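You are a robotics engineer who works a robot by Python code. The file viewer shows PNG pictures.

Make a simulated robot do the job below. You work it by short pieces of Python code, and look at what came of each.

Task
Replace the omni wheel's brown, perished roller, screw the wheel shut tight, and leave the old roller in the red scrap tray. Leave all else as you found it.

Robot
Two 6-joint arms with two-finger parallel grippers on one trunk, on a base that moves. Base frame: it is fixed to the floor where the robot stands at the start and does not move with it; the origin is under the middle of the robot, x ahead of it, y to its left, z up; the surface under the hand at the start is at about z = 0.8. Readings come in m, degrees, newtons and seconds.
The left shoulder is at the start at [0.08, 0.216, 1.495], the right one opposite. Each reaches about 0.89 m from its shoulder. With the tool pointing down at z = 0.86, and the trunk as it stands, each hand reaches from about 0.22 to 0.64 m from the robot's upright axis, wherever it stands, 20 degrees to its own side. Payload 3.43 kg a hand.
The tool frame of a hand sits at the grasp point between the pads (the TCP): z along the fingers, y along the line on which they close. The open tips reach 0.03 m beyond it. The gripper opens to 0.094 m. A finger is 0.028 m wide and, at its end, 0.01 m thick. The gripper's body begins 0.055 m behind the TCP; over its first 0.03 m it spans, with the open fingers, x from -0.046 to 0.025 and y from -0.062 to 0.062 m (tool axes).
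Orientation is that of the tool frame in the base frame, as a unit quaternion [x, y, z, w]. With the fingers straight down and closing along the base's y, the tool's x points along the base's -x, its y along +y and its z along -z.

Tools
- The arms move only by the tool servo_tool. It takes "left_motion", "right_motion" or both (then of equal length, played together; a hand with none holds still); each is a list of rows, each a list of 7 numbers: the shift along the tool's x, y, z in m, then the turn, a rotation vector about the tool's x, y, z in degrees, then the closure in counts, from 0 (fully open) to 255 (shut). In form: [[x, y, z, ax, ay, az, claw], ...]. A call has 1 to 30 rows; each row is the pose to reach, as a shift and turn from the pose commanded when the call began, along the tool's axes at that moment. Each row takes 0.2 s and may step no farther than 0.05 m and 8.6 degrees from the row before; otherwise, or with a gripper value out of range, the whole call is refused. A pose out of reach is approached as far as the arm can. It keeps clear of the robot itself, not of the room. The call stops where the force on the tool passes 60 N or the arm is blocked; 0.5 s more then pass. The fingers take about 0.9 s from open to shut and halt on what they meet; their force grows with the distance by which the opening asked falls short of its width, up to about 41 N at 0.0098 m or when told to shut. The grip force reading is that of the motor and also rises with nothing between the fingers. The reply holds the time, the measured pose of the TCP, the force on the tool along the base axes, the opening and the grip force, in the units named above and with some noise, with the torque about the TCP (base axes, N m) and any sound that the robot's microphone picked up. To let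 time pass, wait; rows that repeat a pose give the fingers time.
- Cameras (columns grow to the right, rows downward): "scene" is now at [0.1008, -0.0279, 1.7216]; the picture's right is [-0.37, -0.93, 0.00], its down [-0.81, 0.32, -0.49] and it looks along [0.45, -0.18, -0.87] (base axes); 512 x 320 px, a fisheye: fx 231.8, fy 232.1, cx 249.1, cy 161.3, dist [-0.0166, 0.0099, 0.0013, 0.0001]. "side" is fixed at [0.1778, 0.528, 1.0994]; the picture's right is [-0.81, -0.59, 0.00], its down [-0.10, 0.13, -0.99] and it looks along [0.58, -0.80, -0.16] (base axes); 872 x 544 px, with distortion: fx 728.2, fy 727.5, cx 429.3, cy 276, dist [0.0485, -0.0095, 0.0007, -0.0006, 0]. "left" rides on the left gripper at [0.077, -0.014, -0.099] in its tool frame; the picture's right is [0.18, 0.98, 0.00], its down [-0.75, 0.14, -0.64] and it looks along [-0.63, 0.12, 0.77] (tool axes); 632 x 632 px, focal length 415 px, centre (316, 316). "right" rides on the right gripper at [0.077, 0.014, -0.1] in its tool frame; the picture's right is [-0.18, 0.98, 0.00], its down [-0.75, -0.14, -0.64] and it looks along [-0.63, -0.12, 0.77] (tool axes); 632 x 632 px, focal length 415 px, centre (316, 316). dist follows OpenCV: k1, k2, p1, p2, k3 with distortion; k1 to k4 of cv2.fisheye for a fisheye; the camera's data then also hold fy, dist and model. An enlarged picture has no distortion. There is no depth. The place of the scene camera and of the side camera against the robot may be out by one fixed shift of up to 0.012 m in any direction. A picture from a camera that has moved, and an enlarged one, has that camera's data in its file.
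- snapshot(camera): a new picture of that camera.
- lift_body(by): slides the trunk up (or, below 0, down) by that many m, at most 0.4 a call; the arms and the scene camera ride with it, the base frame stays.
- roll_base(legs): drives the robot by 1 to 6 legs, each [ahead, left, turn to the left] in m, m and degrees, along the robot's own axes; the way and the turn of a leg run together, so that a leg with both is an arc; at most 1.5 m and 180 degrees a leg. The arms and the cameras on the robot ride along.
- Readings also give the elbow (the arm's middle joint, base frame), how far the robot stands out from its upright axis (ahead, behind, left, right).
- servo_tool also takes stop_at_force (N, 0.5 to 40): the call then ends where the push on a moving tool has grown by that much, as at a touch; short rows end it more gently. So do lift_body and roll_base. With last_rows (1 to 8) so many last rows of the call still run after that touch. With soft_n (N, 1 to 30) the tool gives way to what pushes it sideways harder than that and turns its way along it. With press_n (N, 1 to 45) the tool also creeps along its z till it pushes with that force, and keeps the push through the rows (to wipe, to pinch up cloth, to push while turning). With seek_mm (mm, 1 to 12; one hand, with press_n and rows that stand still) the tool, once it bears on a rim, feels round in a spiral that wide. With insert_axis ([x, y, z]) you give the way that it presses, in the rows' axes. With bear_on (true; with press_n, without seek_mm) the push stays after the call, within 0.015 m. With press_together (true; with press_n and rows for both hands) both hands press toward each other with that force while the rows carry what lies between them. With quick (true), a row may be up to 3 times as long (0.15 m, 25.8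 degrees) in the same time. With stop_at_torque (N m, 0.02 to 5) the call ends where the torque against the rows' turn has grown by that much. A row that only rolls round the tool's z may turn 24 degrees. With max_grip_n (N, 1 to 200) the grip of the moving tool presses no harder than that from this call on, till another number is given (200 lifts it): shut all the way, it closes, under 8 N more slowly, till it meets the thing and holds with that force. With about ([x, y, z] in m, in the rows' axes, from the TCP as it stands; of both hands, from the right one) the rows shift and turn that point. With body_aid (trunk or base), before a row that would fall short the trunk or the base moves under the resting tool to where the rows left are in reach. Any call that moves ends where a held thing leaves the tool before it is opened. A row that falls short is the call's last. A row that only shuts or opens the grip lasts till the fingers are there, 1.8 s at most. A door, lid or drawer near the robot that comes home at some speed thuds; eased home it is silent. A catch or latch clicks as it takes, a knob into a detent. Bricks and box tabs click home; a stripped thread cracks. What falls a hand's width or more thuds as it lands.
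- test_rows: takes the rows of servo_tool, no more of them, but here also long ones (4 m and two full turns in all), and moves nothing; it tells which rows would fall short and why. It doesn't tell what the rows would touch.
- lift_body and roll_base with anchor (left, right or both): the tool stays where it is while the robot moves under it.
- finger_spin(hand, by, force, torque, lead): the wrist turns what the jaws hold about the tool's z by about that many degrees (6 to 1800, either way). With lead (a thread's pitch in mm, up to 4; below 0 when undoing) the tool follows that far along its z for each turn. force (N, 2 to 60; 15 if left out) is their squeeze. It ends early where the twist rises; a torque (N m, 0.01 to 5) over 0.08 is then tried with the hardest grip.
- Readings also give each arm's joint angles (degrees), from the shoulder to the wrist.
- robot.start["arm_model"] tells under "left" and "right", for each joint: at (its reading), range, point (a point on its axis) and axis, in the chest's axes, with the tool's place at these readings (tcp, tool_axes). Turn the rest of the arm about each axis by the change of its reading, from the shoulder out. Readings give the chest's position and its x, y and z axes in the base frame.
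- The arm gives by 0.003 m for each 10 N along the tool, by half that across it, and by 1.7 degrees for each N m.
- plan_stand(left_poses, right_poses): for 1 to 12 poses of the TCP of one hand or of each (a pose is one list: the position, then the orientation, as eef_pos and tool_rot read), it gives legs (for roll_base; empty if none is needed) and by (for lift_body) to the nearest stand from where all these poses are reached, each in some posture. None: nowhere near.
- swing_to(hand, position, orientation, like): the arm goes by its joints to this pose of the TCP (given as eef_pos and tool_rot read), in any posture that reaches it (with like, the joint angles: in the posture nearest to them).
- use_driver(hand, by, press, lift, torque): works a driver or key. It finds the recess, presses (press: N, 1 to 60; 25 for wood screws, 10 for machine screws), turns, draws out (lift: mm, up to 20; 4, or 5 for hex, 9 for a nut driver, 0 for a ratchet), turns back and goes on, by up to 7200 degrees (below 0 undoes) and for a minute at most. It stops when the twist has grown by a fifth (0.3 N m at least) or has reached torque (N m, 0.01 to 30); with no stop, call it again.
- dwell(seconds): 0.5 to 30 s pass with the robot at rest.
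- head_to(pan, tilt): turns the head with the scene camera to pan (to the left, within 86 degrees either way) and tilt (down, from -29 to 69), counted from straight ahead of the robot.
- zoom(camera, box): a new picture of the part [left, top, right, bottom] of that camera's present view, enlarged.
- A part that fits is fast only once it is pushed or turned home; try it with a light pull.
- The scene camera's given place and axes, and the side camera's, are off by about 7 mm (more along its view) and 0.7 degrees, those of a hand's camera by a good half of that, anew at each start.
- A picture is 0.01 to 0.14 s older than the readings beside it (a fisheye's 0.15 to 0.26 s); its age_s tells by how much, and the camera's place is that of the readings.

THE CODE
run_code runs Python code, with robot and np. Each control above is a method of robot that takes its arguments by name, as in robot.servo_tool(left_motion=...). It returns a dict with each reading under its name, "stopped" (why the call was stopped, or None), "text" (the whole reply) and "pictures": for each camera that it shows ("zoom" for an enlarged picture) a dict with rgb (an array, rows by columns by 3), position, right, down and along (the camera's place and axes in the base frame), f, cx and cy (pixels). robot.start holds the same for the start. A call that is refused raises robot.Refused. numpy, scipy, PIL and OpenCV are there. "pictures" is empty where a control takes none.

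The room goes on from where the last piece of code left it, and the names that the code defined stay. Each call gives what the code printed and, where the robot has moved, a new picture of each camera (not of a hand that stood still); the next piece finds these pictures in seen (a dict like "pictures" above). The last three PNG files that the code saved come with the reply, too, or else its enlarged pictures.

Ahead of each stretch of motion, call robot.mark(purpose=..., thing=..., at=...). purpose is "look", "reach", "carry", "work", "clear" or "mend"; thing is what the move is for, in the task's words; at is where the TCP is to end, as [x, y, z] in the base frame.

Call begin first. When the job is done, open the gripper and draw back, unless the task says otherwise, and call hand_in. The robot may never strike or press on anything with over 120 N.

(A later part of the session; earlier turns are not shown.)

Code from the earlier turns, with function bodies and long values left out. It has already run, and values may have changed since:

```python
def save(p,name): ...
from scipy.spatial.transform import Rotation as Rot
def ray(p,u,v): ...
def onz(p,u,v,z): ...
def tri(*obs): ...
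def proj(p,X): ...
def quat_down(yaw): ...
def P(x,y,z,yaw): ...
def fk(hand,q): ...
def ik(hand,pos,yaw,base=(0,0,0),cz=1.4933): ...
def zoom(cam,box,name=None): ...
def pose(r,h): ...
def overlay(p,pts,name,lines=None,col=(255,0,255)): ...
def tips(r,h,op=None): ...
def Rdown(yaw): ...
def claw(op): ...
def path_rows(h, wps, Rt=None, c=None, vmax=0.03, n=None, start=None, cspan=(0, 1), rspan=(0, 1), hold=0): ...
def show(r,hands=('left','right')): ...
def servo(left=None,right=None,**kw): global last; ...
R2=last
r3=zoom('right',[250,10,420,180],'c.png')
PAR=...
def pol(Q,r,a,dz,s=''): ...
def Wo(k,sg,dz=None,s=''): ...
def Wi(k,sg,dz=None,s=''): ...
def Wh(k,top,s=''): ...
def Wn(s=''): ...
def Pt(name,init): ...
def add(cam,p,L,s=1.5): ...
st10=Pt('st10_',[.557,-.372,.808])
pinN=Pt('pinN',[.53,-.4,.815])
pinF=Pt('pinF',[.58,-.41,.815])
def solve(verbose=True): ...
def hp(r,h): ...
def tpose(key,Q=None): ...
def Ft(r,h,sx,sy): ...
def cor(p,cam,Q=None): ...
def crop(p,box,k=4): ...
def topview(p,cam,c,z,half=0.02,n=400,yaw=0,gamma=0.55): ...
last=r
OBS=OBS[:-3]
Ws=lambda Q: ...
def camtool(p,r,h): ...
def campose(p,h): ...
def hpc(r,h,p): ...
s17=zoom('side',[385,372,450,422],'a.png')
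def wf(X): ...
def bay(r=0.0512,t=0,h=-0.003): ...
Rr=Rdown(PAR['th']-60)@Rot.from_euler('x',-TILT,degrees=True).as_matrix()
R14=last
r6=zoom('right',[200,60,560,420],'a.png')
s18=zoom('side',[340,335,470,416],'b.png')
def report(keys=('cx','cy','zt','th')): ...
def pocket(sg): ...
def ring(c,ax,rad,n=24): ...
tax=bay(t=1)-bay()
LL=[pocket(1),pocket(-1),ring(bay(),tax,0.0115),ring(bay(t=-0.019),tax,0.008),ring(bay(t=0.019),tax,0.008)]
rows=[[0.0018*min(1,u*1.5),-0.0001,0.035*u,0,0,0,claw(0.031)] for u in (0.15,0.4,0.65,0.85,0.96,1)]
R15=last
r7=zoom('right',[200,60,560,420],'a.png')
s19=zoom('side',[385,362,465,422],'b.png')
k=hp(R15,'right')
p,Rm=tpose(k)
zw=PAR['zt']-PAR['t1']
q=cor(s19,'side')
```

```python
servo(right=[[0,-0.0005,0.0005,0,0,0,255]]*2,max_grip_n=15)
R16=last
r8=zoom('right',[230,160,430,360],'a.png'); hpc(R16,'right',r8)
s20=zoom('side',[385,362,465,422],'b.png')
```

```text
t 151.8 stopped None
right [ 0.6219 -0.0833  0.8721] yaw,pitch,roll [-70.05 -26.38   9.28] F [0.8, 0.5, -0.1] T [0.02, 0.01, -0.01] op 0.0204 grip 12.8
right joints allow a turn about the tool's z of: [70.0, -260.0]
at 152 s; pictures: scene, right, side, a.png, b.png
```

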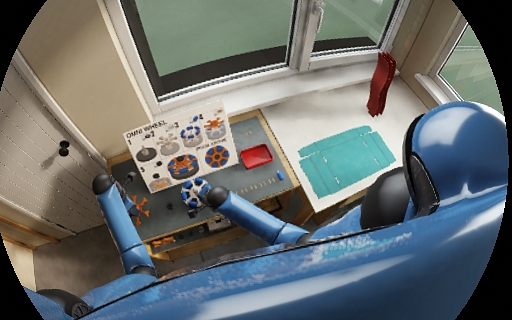

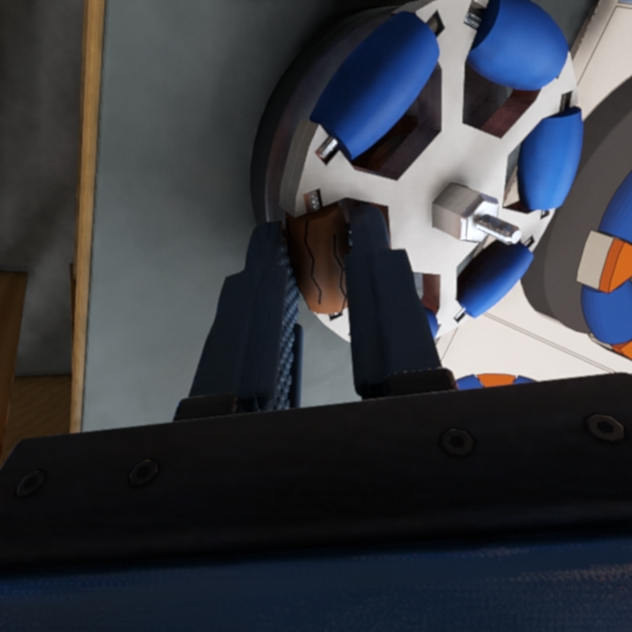

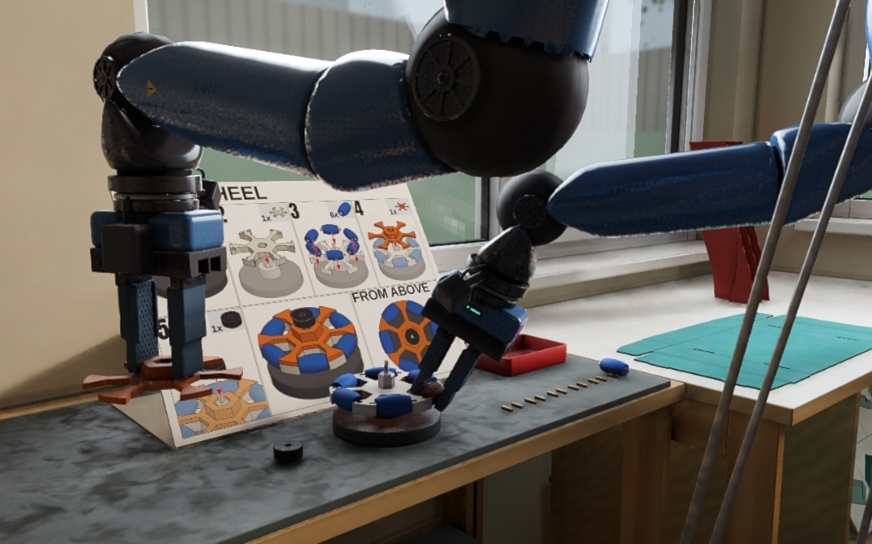

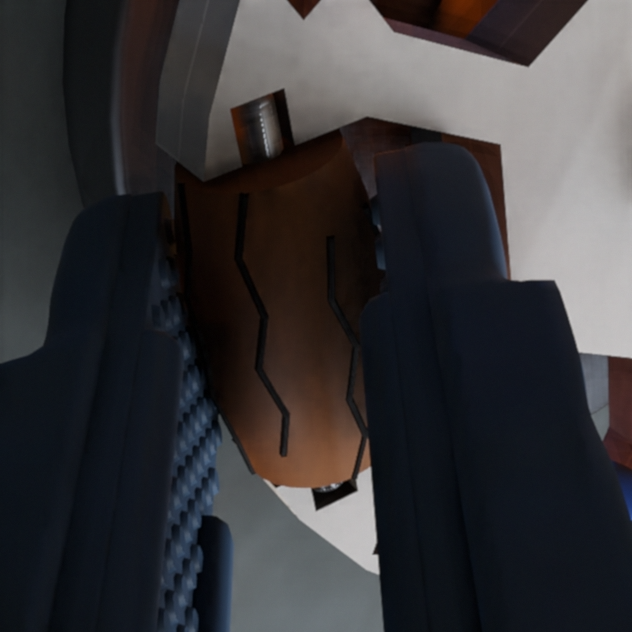

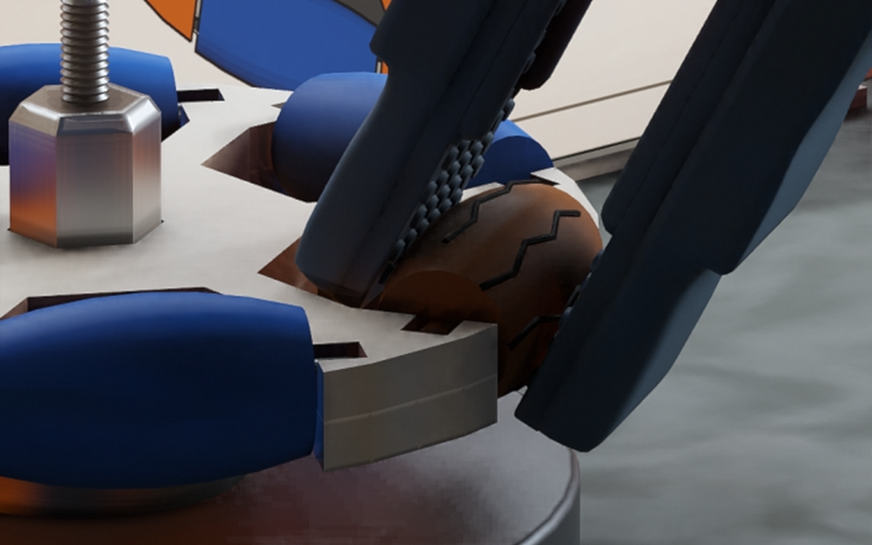

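```python
BAYPOSE=pose(R16,'right')
p,Rm=BAYPOSE
robot.mark(purpose='carry',thing="the brown roller",at=[0.691,-0.383,0.85])
servo(right=path_rows('right',[p+[0,0,0.016]],n=3),stop_at_force=6)
R17=last
if not last['stopped']:
    r9=zoom('right',[230,110,430,310]); hpc(R17,'right',r9)
    s21=zoom('side',[385,352,465,412],'b.png')
    p,Rm=pose(last,'right')
    servo(right=path_rows('right',[p+[-0.003,-0.01,0.035],[0.688,-0.375,0.945],[0.691,-0.383,0.854]],Rdown(-12.4),vmax=0.036,rspan=(0.1,0.85)))
R18=last
save(r9,'a.png')
```

```text
t 152.9 stopped None
right [ 0.6202 -0.0815  0.8895] yaw,pitch,roll [-70.05 -26.38   9.28] F [0.2, 0.6, -0.9] T [-0.01, -0.01, -0.01] op 0.0204 grip 12.4
right joints allow a turn about the tool's z of: [70.0, -260.0]
t 156.6 stopped None
right [ 0.6887 -0.3837  0.8536] yaw,pitch,roll [-12.74  -0.22  -0.14] F [-0.3, 0.4, 0.1] T [-0.01, -0.02, -0.04] op 0.0204 grip 12.4
right joints allow a turn about the tool's z of: [170.0, -160.0]
at 157 s; pictures: scene, right, side, b.png, a.png
```

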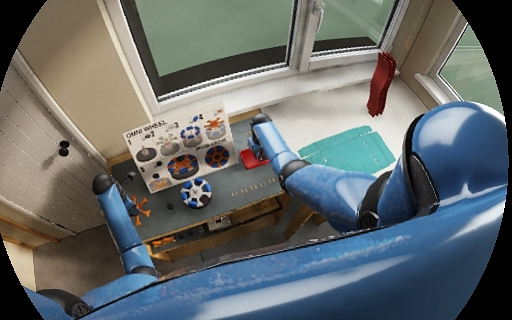

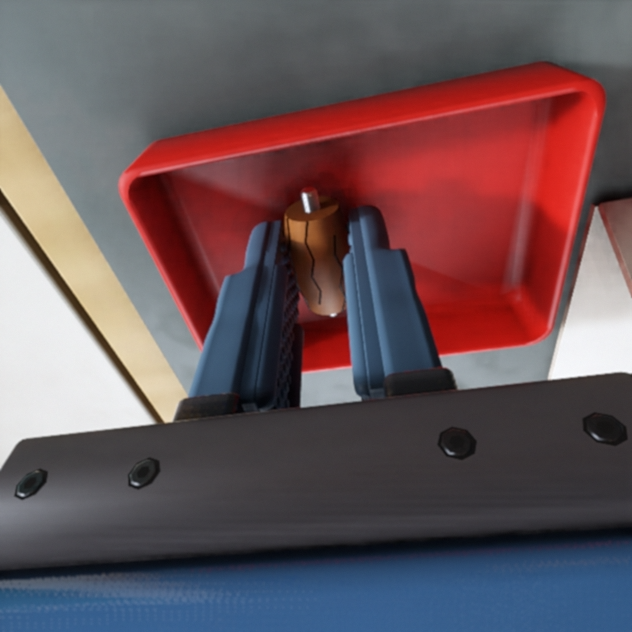

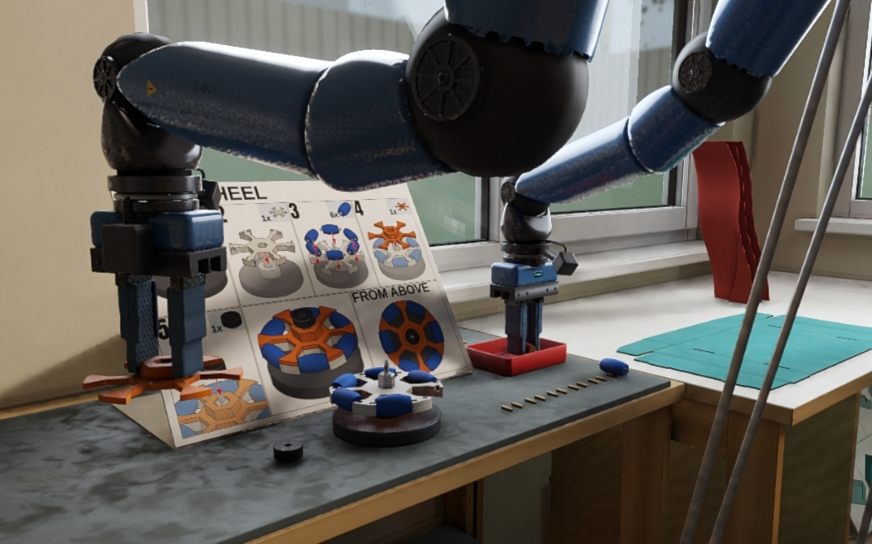

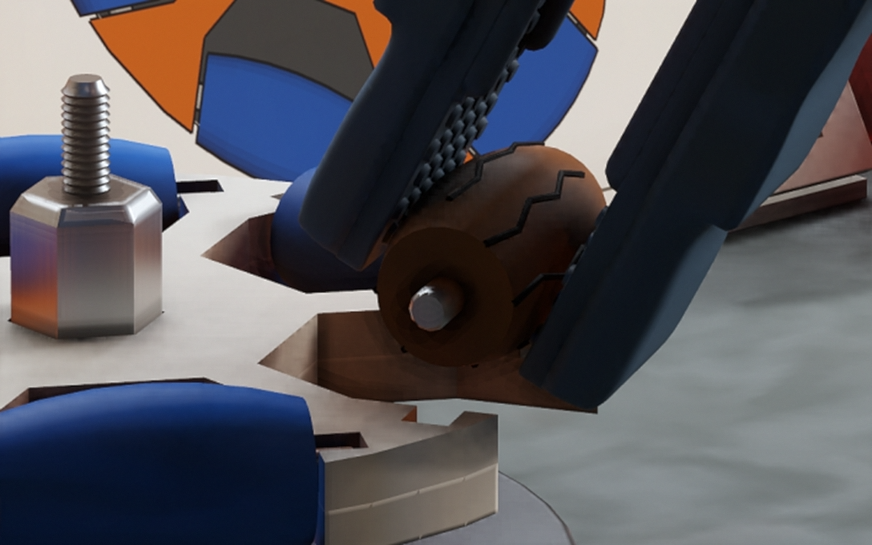

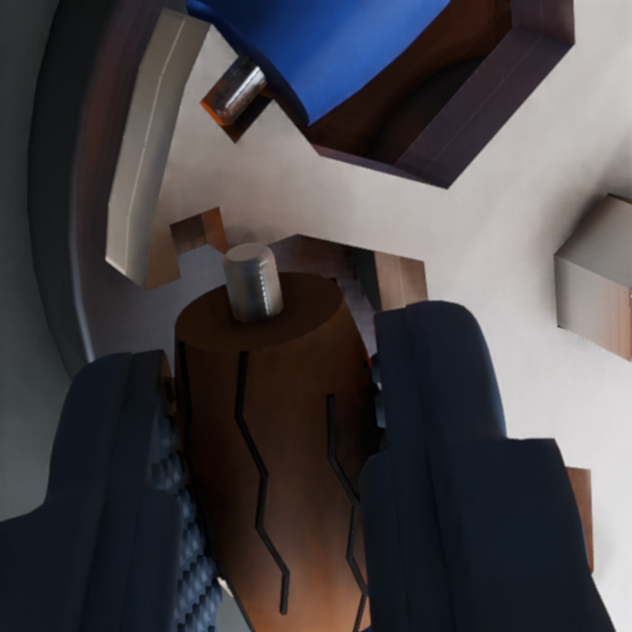

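```python
r10=zoom('right',[230,160,430,360]); hpc(R18,'right',r10)
servo(right=[[0,0,d,0,0,0,255] for d in (0.003,0.005,0.007,0.009,0.011)],stop_at_force=2.5)
p,Rm=pose(last,'right')
robot.mark(purpose='clear',thing="the brown roller",at=[float(p[0]),float(p[1]),0.89])
servo(right=[[0,0,0,0,0,0,claw(0.036)]])
SP=(pinN(PAR)+pinF(PAR))/2; d=pinF(PAR)-pinN(PAR); ysp=np.degrees(np.arctan2(d[1],d[0])); print(SP,ysp)
robot.mark(purpose='reach',thing="the new blue roller",at=[float(SP[0]),float(SP[1]),0.875])
servo(right=path_rows('right',[p+[0,0,0.06],[SP[0],SP[1],0.915],[SP[0],SP[1]+0.001,0.872]],Rdown(ysp),start=(p,Rm)))
R19=last
r11=zoom('right',[220,120,420,320],'a.png'); hpc(R19,'right',r11)
s22=zoom('side',[570,325,670,390],'b.png')
s23=zoom('side',[460,320,580,395],'c.png')
```

```text
t 158.1 stopped stopped in row 5 (right hand): the force on the tool changed by as much as was asked; the commanded pose now lies on the row's line, as far along as the tool got
right [ 0.6906 -0.3845  0.8469] yaw,pitch,roll [-12.74  -0.1   -0.13] F [-0.6, 0.3, 0.9] T [-0.01, -0.01, 0.03] op 0.0204 grip 12.1
right joints allow a turn about the tool's z of: [170.0, -160.0]
stopped in row 5 (right hand): the force on the tool changed by as much as was asked; the commanded pose now lies on the row's line, as far along as the tool got
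t 158.8 stopped None
right [ 0.6898 -0.3855  0.8479] yaw,pitch,roll [-12.74  -0.1   -0.13] F [0.5, 0.1, -0.3] T [0.0, 0.01, -0.01] op 0.0363 grip 0.1
right joints allow a turn about the tool's z of: [170.0, -160.0]
[ 0.5583 -0.4057  0.8201] -11.690610112210098
t 161.5 stopped None
right [ 0.5604 -0.4062  0.8723] yaw,pitch,roll [-11.48  -0.13   0.1 ] F [-0.4, 0.6, -0.4] T [0.01, -0.02, 0.02] op 0.0363 grip 0.1
right joints allow a turn about the tool's z of: [180.0, -150.0]
at 161 s; pictures: scene, right, side, a.png, b.png, c.png
```

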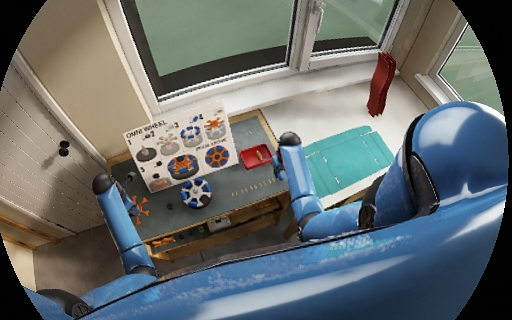

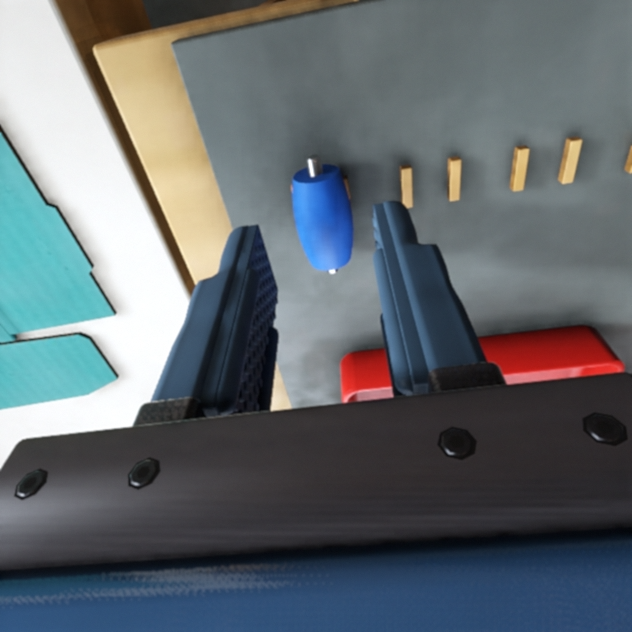

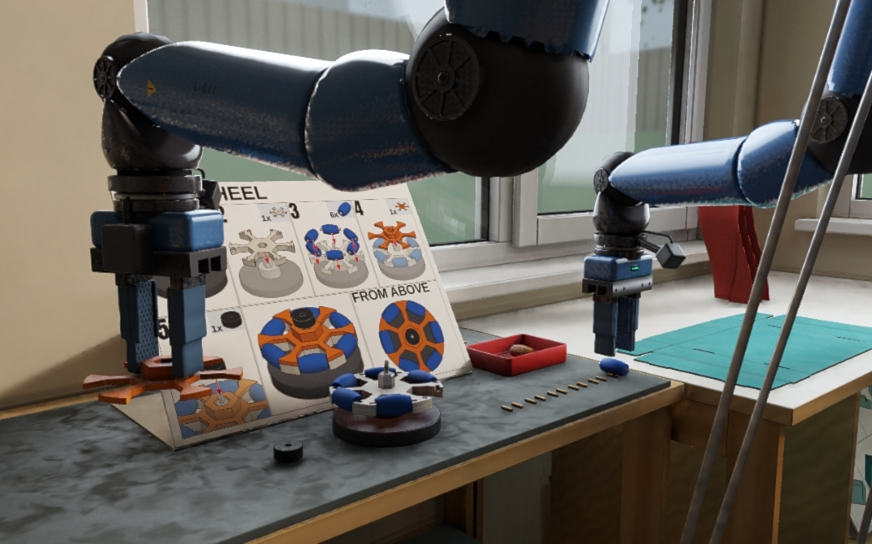

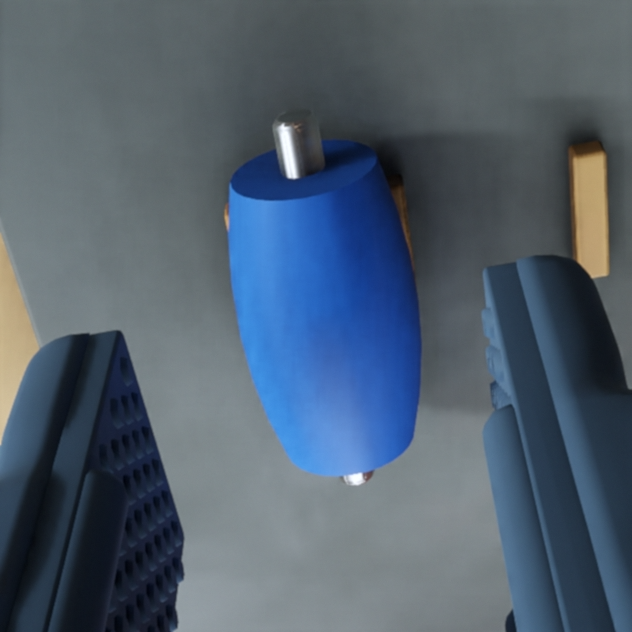

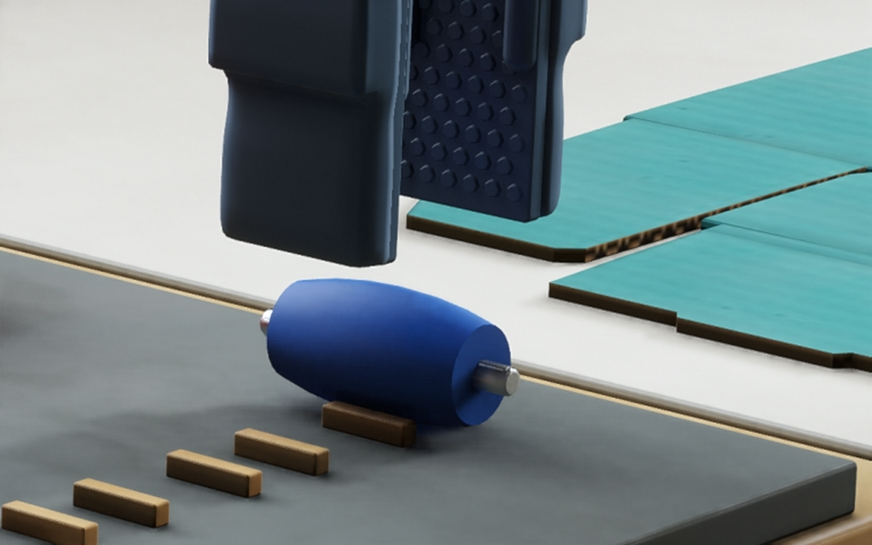

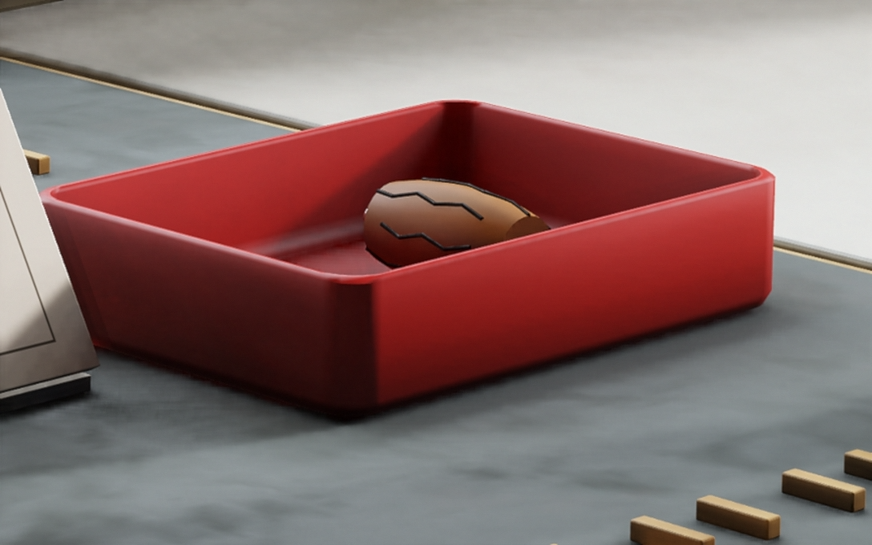

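```python
faceN=Pt('faceN',[.54,-.402,.82])
add('right',r11,[(faceN,303,170),(pinN,295,121),(Ft(R19,'right',1,-1),122,331),(Ft(R19,'right',-1,-1),184,541),(Ft(R19,'right',1,1),483,268),(st10,589,214)],3)
add('side',s22,[(faceN,482,375),(pinN,512,382),(Ft(R19,'right',1,-1),530,221),(Ft(R19,'right',1,1),397,261),(st10,282,443)],3)
add('right',r3,[(faceN,144,124)],3)
for o in OBS[-1:]: o[1]['key']=hp(R2,'right')
solve(False);report(('cx','cy','zt','th','rightt0','rightt1','rightt2'))
k=hp(R19,'right');p,Rm=tpose(k)
for n,f in (('pinN',pinN),('faceN',faceN),('pinF',pinF)): print(n,f(PAR),Rm.T@(f(PAR)-p))
print('hand',p,'reading',pose(R19,'right')[0])
def barrel(c,ax,L=0.018):
    out=[ring(c+ax*t*L,ax,0.011-0.0033*t*t) for t in(-1,-.5,0,.5,1)]
    out+=[ring(c+ax*s*0.0238,ax,0.002) for s in(-1,1)]
    return out
ax=np.array([np.cos(np.radians(-12.4)),np.sin(np.radians(-12.4)),0]); SPc=faceN(PAR)+ax*0.018
print('centre in tool',Rm.T@(SPc-p))
overlay(cor(r11,'right'),[],'a.png',barrel(SPc,ax));overlay(cor(s22,'side'),[],'b.png',barrel(SPc,ax))
```

```text
{'cx': 0.6816, 'cy': -0.0645, 'zt': 0.8596, 'th': -12.4515, 'rightt0': -0.0006, 'rightt1': -0.0003, 'rightt2': 0.0063}
186 right 542 306 [4.4 2.9]
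pinN [ 0.5354 -0.4012  0.8201] [0.0248 0.0013 0.051 ]
faceN [ 0.5409 -0.4022  0.8201] [0.0192 0.0014 0.0511]
pinF [ 0.5815 -0.4109  0.82  ] [-0.0223  0.001   0.0514]
hand [ 0.5591 -0.4075  0.8713] reading [ 0.5604 -0.4062  0.8723]
centre in tool [0.0012 0.0011 0.0512]
at 161 s; pictures: a.png, b.png
```

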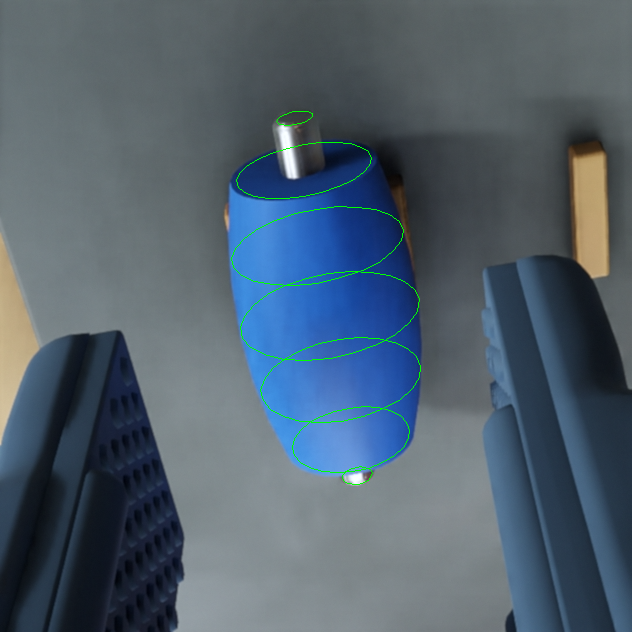

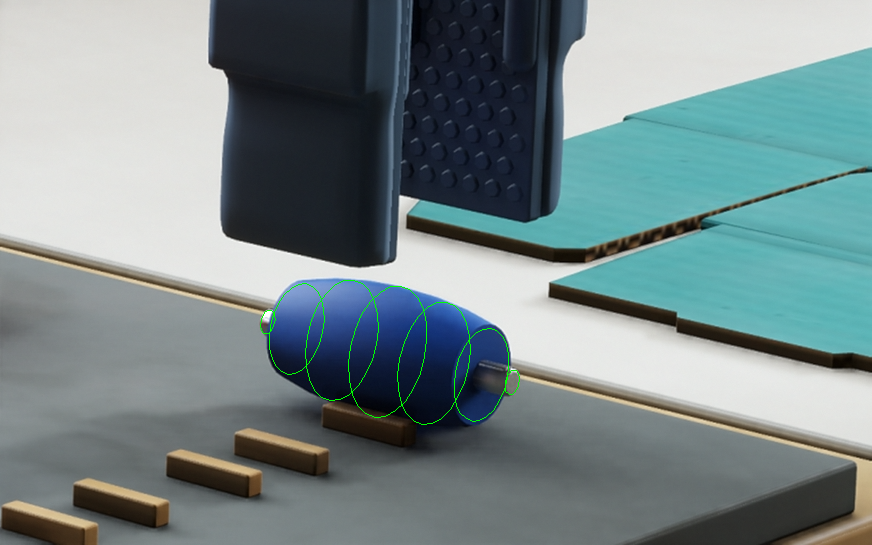

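```python
robot.mark(purpose='reach',thing="the new blue roller",at=[0.5585,-0.4055,0.846])
rows=[[0.0012*min(1,u*1.5),0.0011*min(1,u*1.5),0.0262*u,0,0,0.6*u,claw(0.036-0.005*u)] for u in (0.2,0.55,0.85,1)]
rows+=[rows[-1][:6]+[255]]*2
servo(right=rows,max_grip_n=18)
R20=last
r12=zoom('right',[230,160,430,360],'a.png'); hpc(R20,'right',r12)
s24=zoom('side',[570,325,670,390],'b.png')
```

```text
t 163.8 stopped None
right [ 0.5589 -0.4042  0.8476] yaw,pitch,roll [-11.93  -0.02   0.23] F [0.6, 0.2, 1.1] T [-0.03, 0.02, -0.02] op 0.0203 grip 15.5
right joints allow a turn about the tool's z of: [180.0, -150.0]
at 164 s; pictures: scene, right, side, a.png, b.png
```

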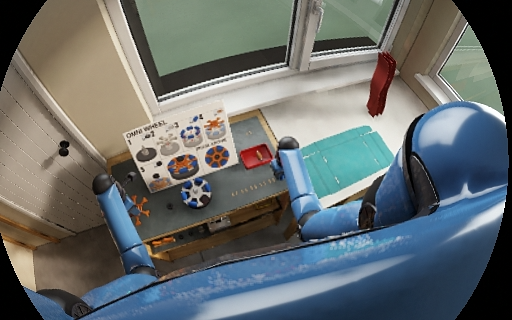

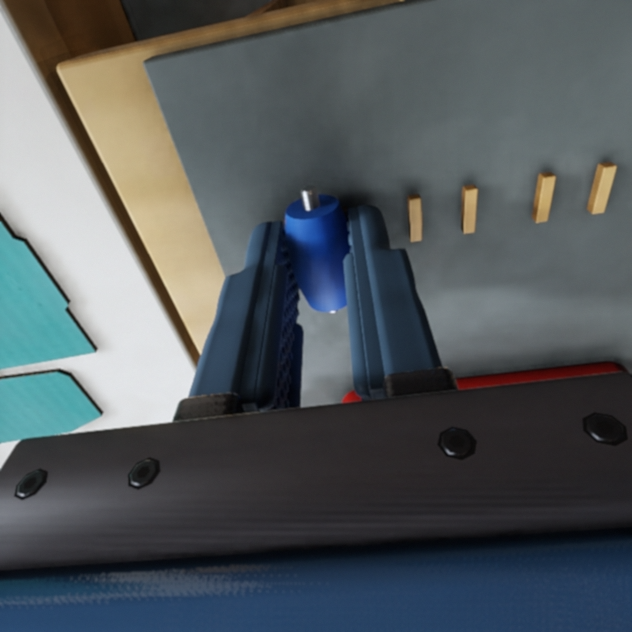

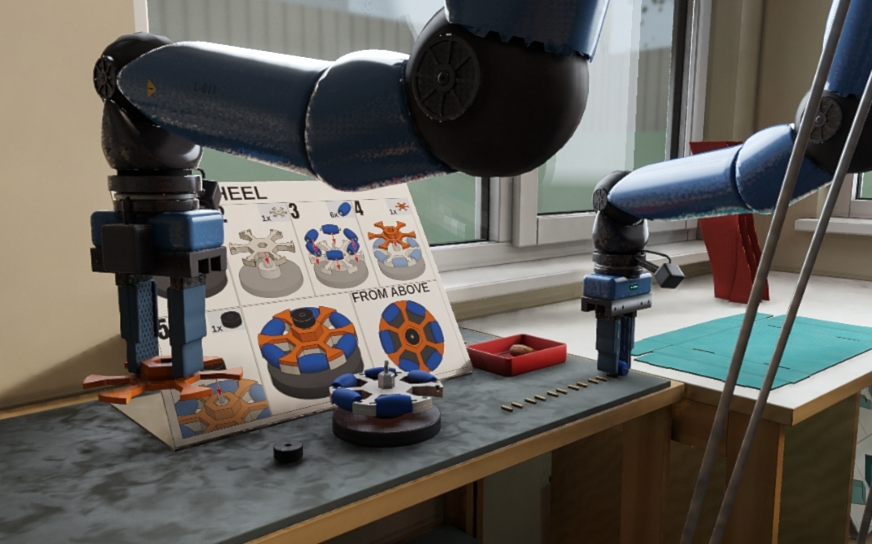

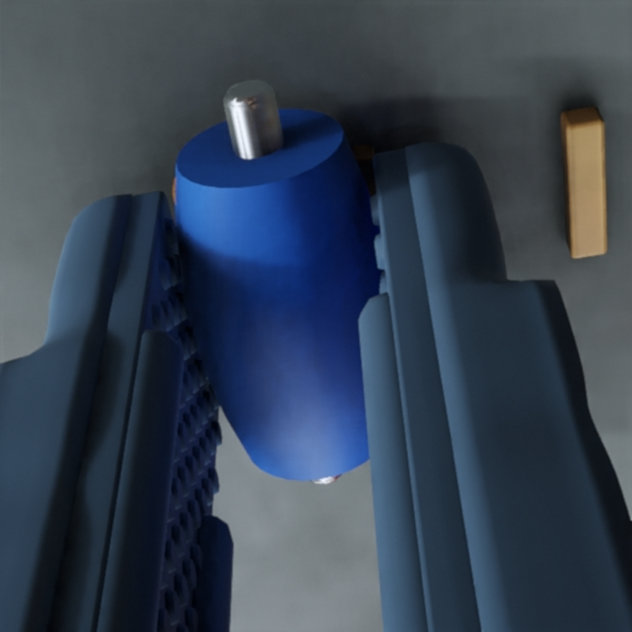

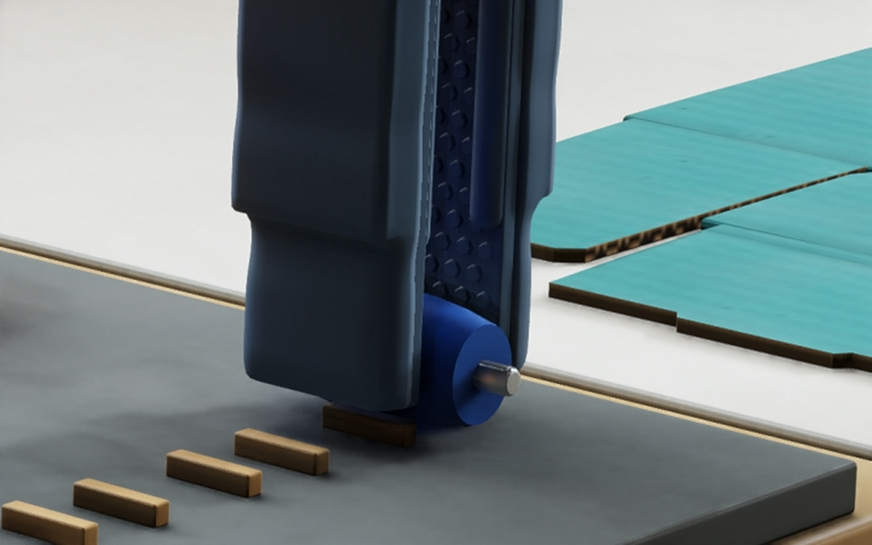

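```python
p,Rm=pose(last,'right'); pb,Rb=BAYPOSE
robot.mark(purpose='carry',thing="the new blue roller",at=[float(x) for x in pb])
tg=pb+[-0.0003,0.0005,0.014]
servo(right=path_rows('right',[p+[0,0.002,0.07],[tg[0]-0.005,tg[1]-0.005,0.94],tg],Rr,vmax=0.036,rspan=(0.12,0.85),hold=1))
R21=last
r13=zoom('right',[230,110,430,360],'a.png'); hpc(R21,'right',r13)
s25=zoom('side',[385,352,465,412],'b.png')
r14=zoom('right',[200,60,560,420],'c.png'); r14['key']=r13['key']
```

```text
t 167.6 stopped None
right [ 0.6222 -0.082   0.8838] yaw,pitch,roll [-70.43 -26.39   8.77] F [-0.1, 0.8, -0.5] T [0.01, -0.02, 0.02] op 0.0203 grip 15.3
right joints allow a turn about the tool's z of: [70.0, -260.0]
at 168 s; pictures: scene, right, side, a.png, b.png, c.png
```

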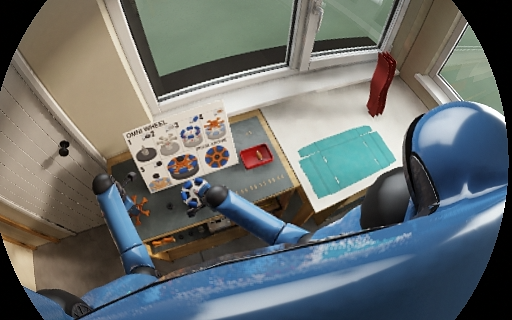

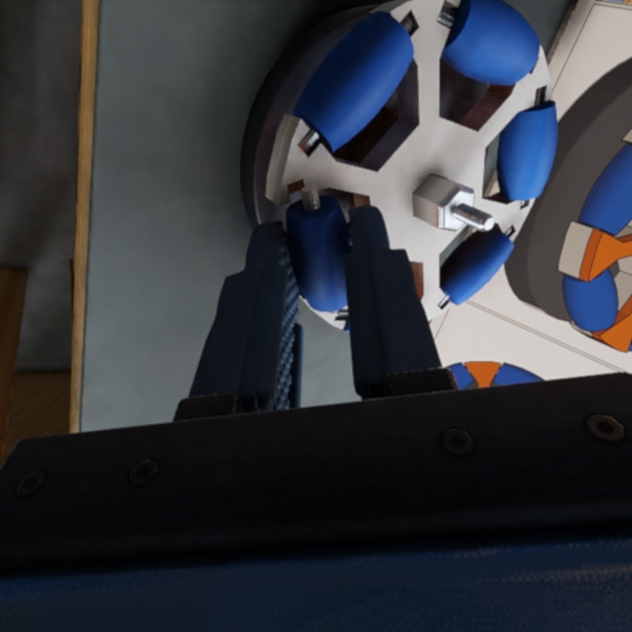

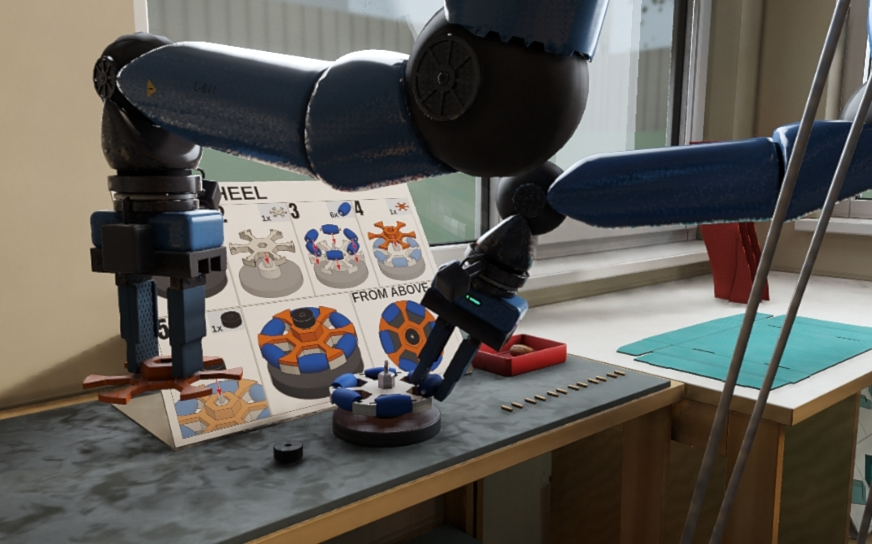

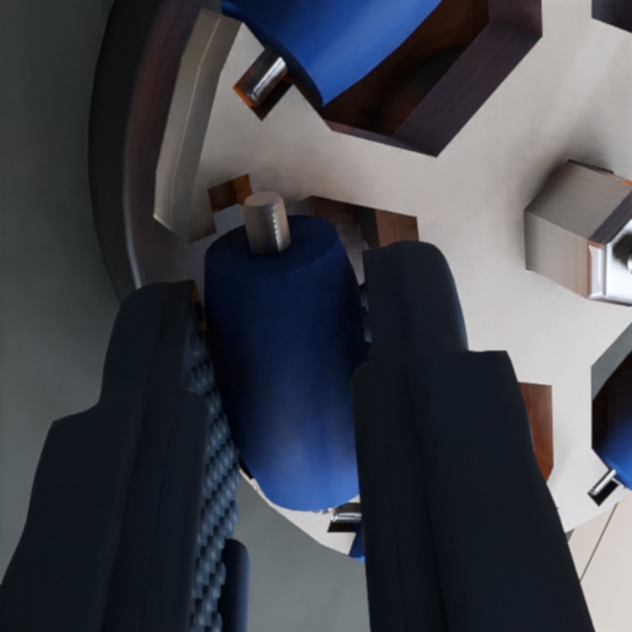

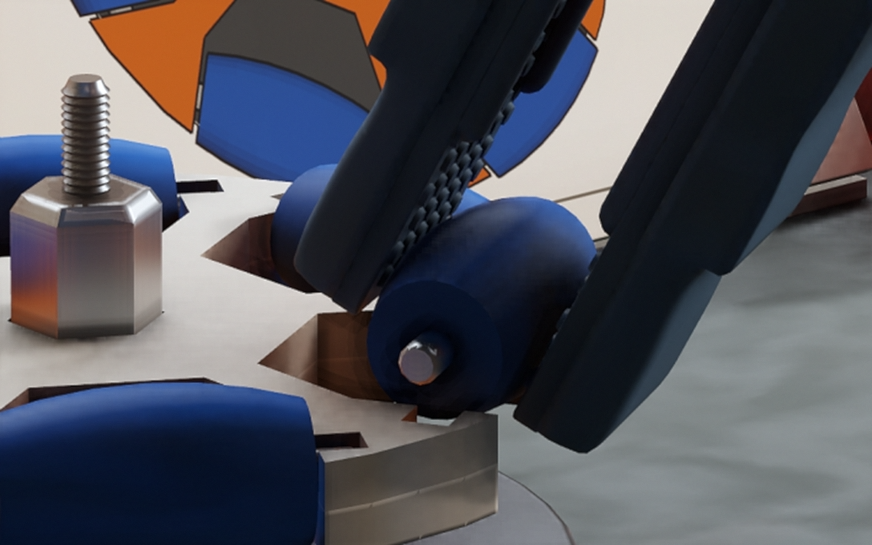

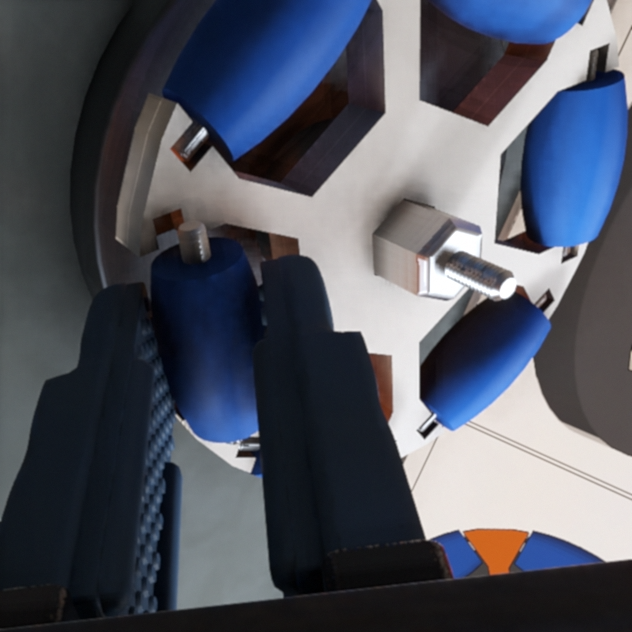

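```python
add('right',r14,[(Wi(3,-1,'t1'),313,195),(Wi(3,1,'t1'),297,238),(Wi(2,1,'t1'),384,112),(Wi(2,-1,'t1'),420,100),(Wi(1,1,'t1'),487,124),(Wi(1,-1,'t1'),501,153),(Wi(0,1,'t1'),497,241),(Wi(5,1,'t1'),420,339),(Wi(5,-1,'t1'),391,355),(Ws,506,288),
  (Ft(R21,'right',1,-1),143,284),(Ft(R21,'right',1,1),261,262)],2)
add('side',s25,[(Ft(R21,'right',1,1),354,312),(Ft(R21,'right',1,-1),514,417)],3)
solve(False);report(('cx','cy','zt','th'))
zw=PAR['zt']-PAR['t1'];qa=cor(r13,'right');qs=cor(s25,'side')
print('pocket by hand cam',[wf(onz(qa,u,v,zw)) for u,v in[(207,189),(248,174)]])
print('pocket by side',[wf(onz(qs,u,v,zw)) for u,v in[(449,426),(403,421)]])
X,e=tri((qa,207,189),(qs,449,426));print('corner',wf(X),e)
X,e=tri((qa,248,174),(qs,403,421));print('corner',wf(X),e)
Xp,e=tri((qa,263,200),(qs,417,366));print('pin tip',wf(Xp),e)
Xf,e=tri((qa,271,246),(qs,428,348));print('face',wf(Xf),e)
p,Rm=tpose(hp(R21,'right'));print('in tool',Rm.T@(Xp-p),Rm.T@(Xf-p),'tool x in bay',wf(p+Rm[:,0])-wf(p))
def barrel(c,ax,L=0.018):
    out=[ring(c+ax*t*L,ax,0.0112-0.0029*t*t) for t in(-1,-.5,0,.5,1)]
    out+=[ring(c+ax*s*0.0236,ax,0.002) for s in(-1,1)]
    return out
tax=bay(t=1)-bay()
overlay(qa,[],'a.png',barrel(Xf+tax*0.018,tax));overlay(qs,[],'b.png',barrel(Xf+tax*0.018,tax))
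```

```text
{'cx': 0.6817, 'cy': -0.0643, 'zt': 0.8597, 'th': -12.4602}
pocket by hand cam [array([ 0.0547, -0.0247,  0.    ]), array([ 0.049 , -0.0246,  0.    ])]
pocket by side [array([ 0.0549, -0.0247,  0.    ]), array([ 0.0493, -0.0247,  0.    ])]
corner [ 0.0548 -0.0247  0.    ] [0.0001, 0.0001]
corner [ 0.0491 -0.0246 -0.    ] [0.0001, 0.0001]
pin tip [ 0.0505 -0.0235  0.0064] [0.0001, 0.0001]
face [ 0.0503 -0.0178  0.0066] [0.0004, 0.0004]
in tool [0.0241 0.0002 0.0261] [0.0184 0.0005 0.026 ] tool x in bay [-0.0042 -1.     -0.0063]
at 168 s; pictures: a.png, b.png
```

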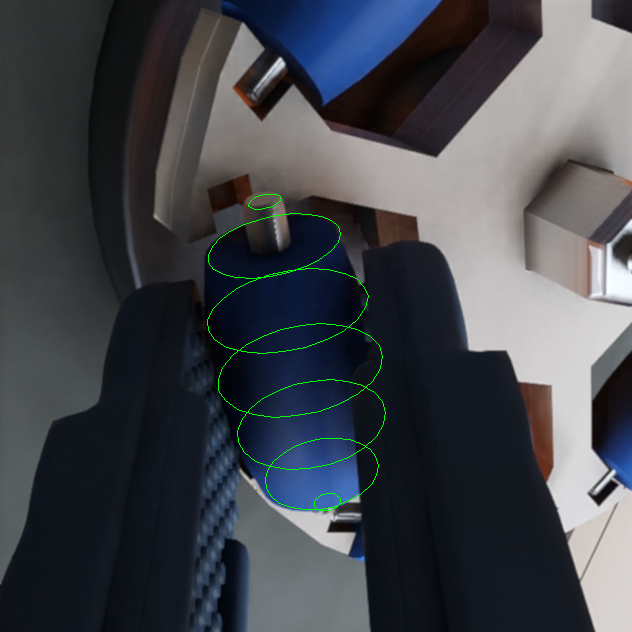

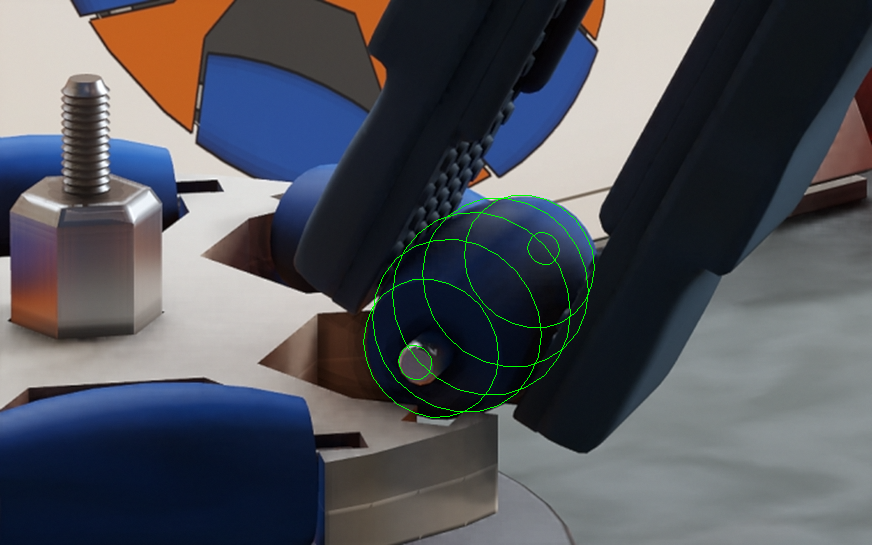

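```python
def tshift(h,dw): return pose(last,h)[1].T@np.array(dw)
er=bay(r=1)-bay(r=0)
rows=[list(tshift('right',er*0.0015*a+np.array([0,0,-d])))+[0,0,0,255] for a,d in[(0.7,0.001),(1,0.0025),(1,0.0035)]]
servo(right=rows,stop_at_force=2.5)
R22=last
r15=zoom('right',[250,150,380,280],'a.png'); hpc(R22,'right',r15)
s26=zoom('side',[395,365,460,410],'b.png')
```

```text
t 168.6 stopped None
right [ 0.6209 -0.084   0.8799] yaw,pitch,roll [-70.43 -26.39   8.77] F [-0.3, -0.6, -0.6] T [-0.02, -0.03, 0.01] op 0.0203 grip 15.5
right joints allow a turn about the tool's z of: [70.0, -260.0]
at 169 s; pictures: scene, right, side, a.png, b.png
```

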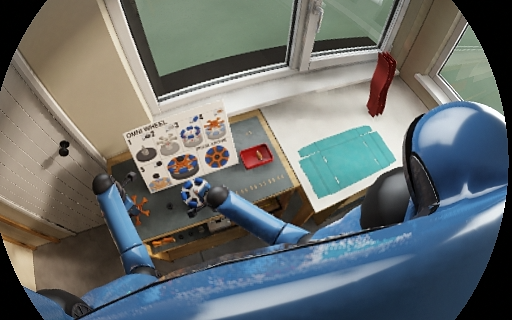

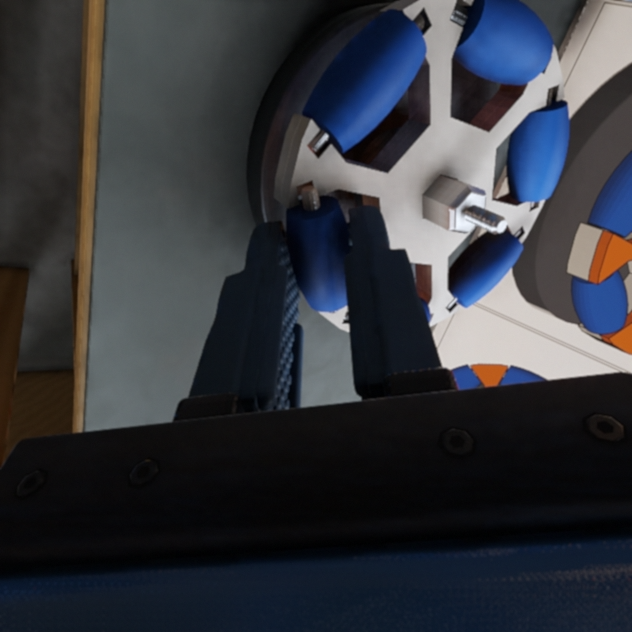

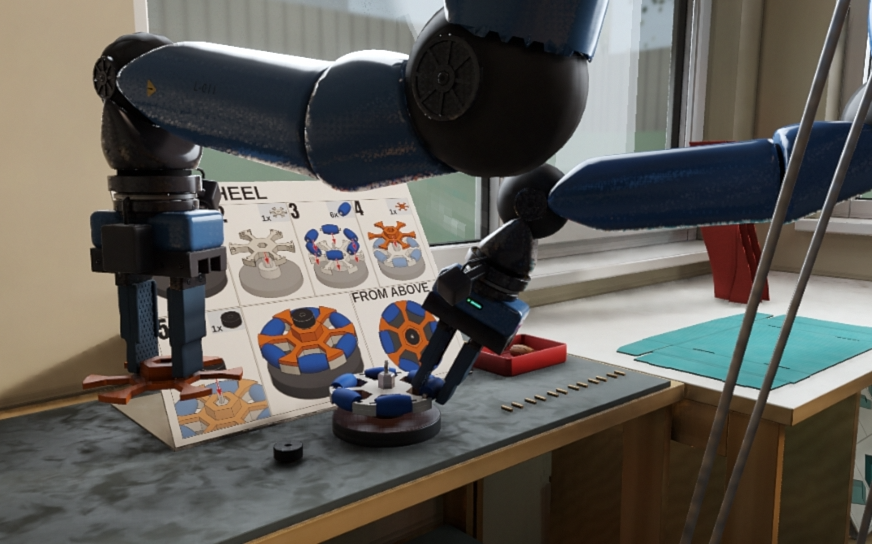

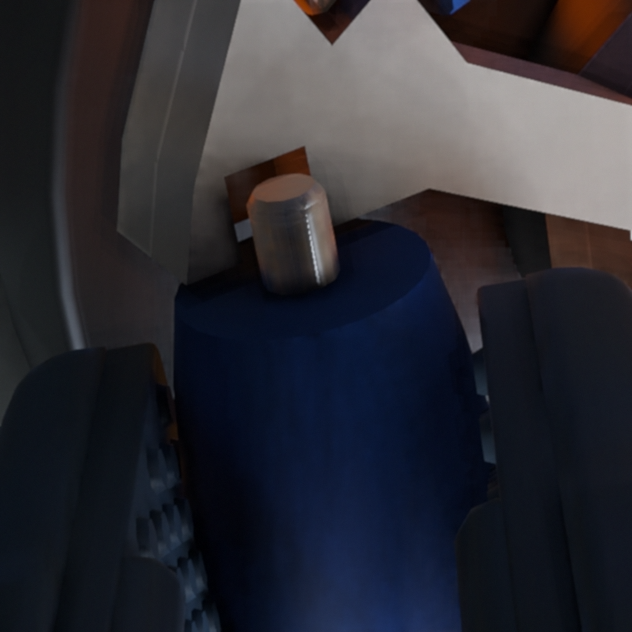

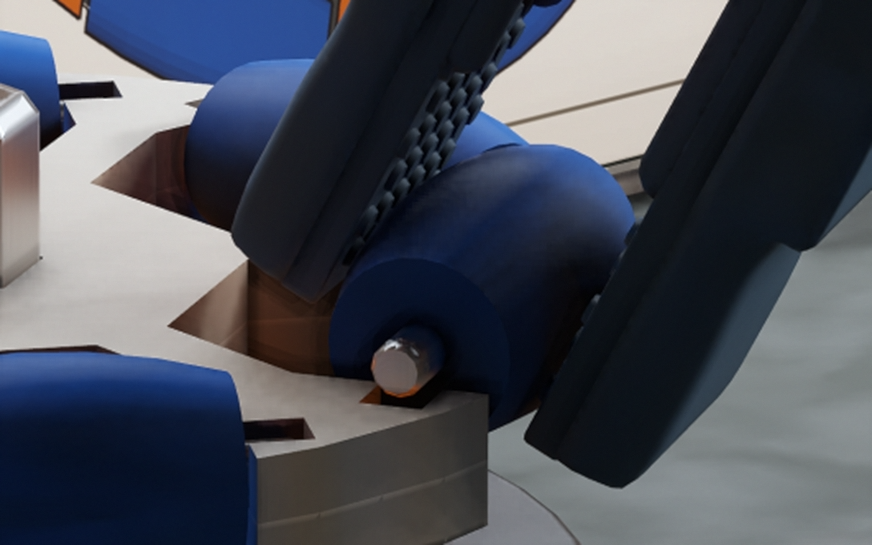

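```python
rows=[list(tshift('right',[0,0,-d]))+[0,0,0,255] for d in(0.0015,0.003,0.0045,0.006,0.007,0.008,0.009)]
servo(right=rows,stop_at_force=2.5)
R23=last
r16=zoom('right',[230,160,430,360],'a.png'); hpc(R23,'right',r16)
s27=zoom('side',[385,362,465,422],'b.png')
```

```text
t 170.2 stopped None
right [ 0.6205 -0.0834  0.8731] yaw,pitch,roll [-70.43 -26.39   8.77] F [-0.4, 0.3, 0.9] T [0.02, -0.02, 0.01] op 0.0203 grip 15.9
right joints allow a turn about the tool's z of: [70.0, -260.0]
at 170 s; pictures: scene, right, side, a.png, b.png
```

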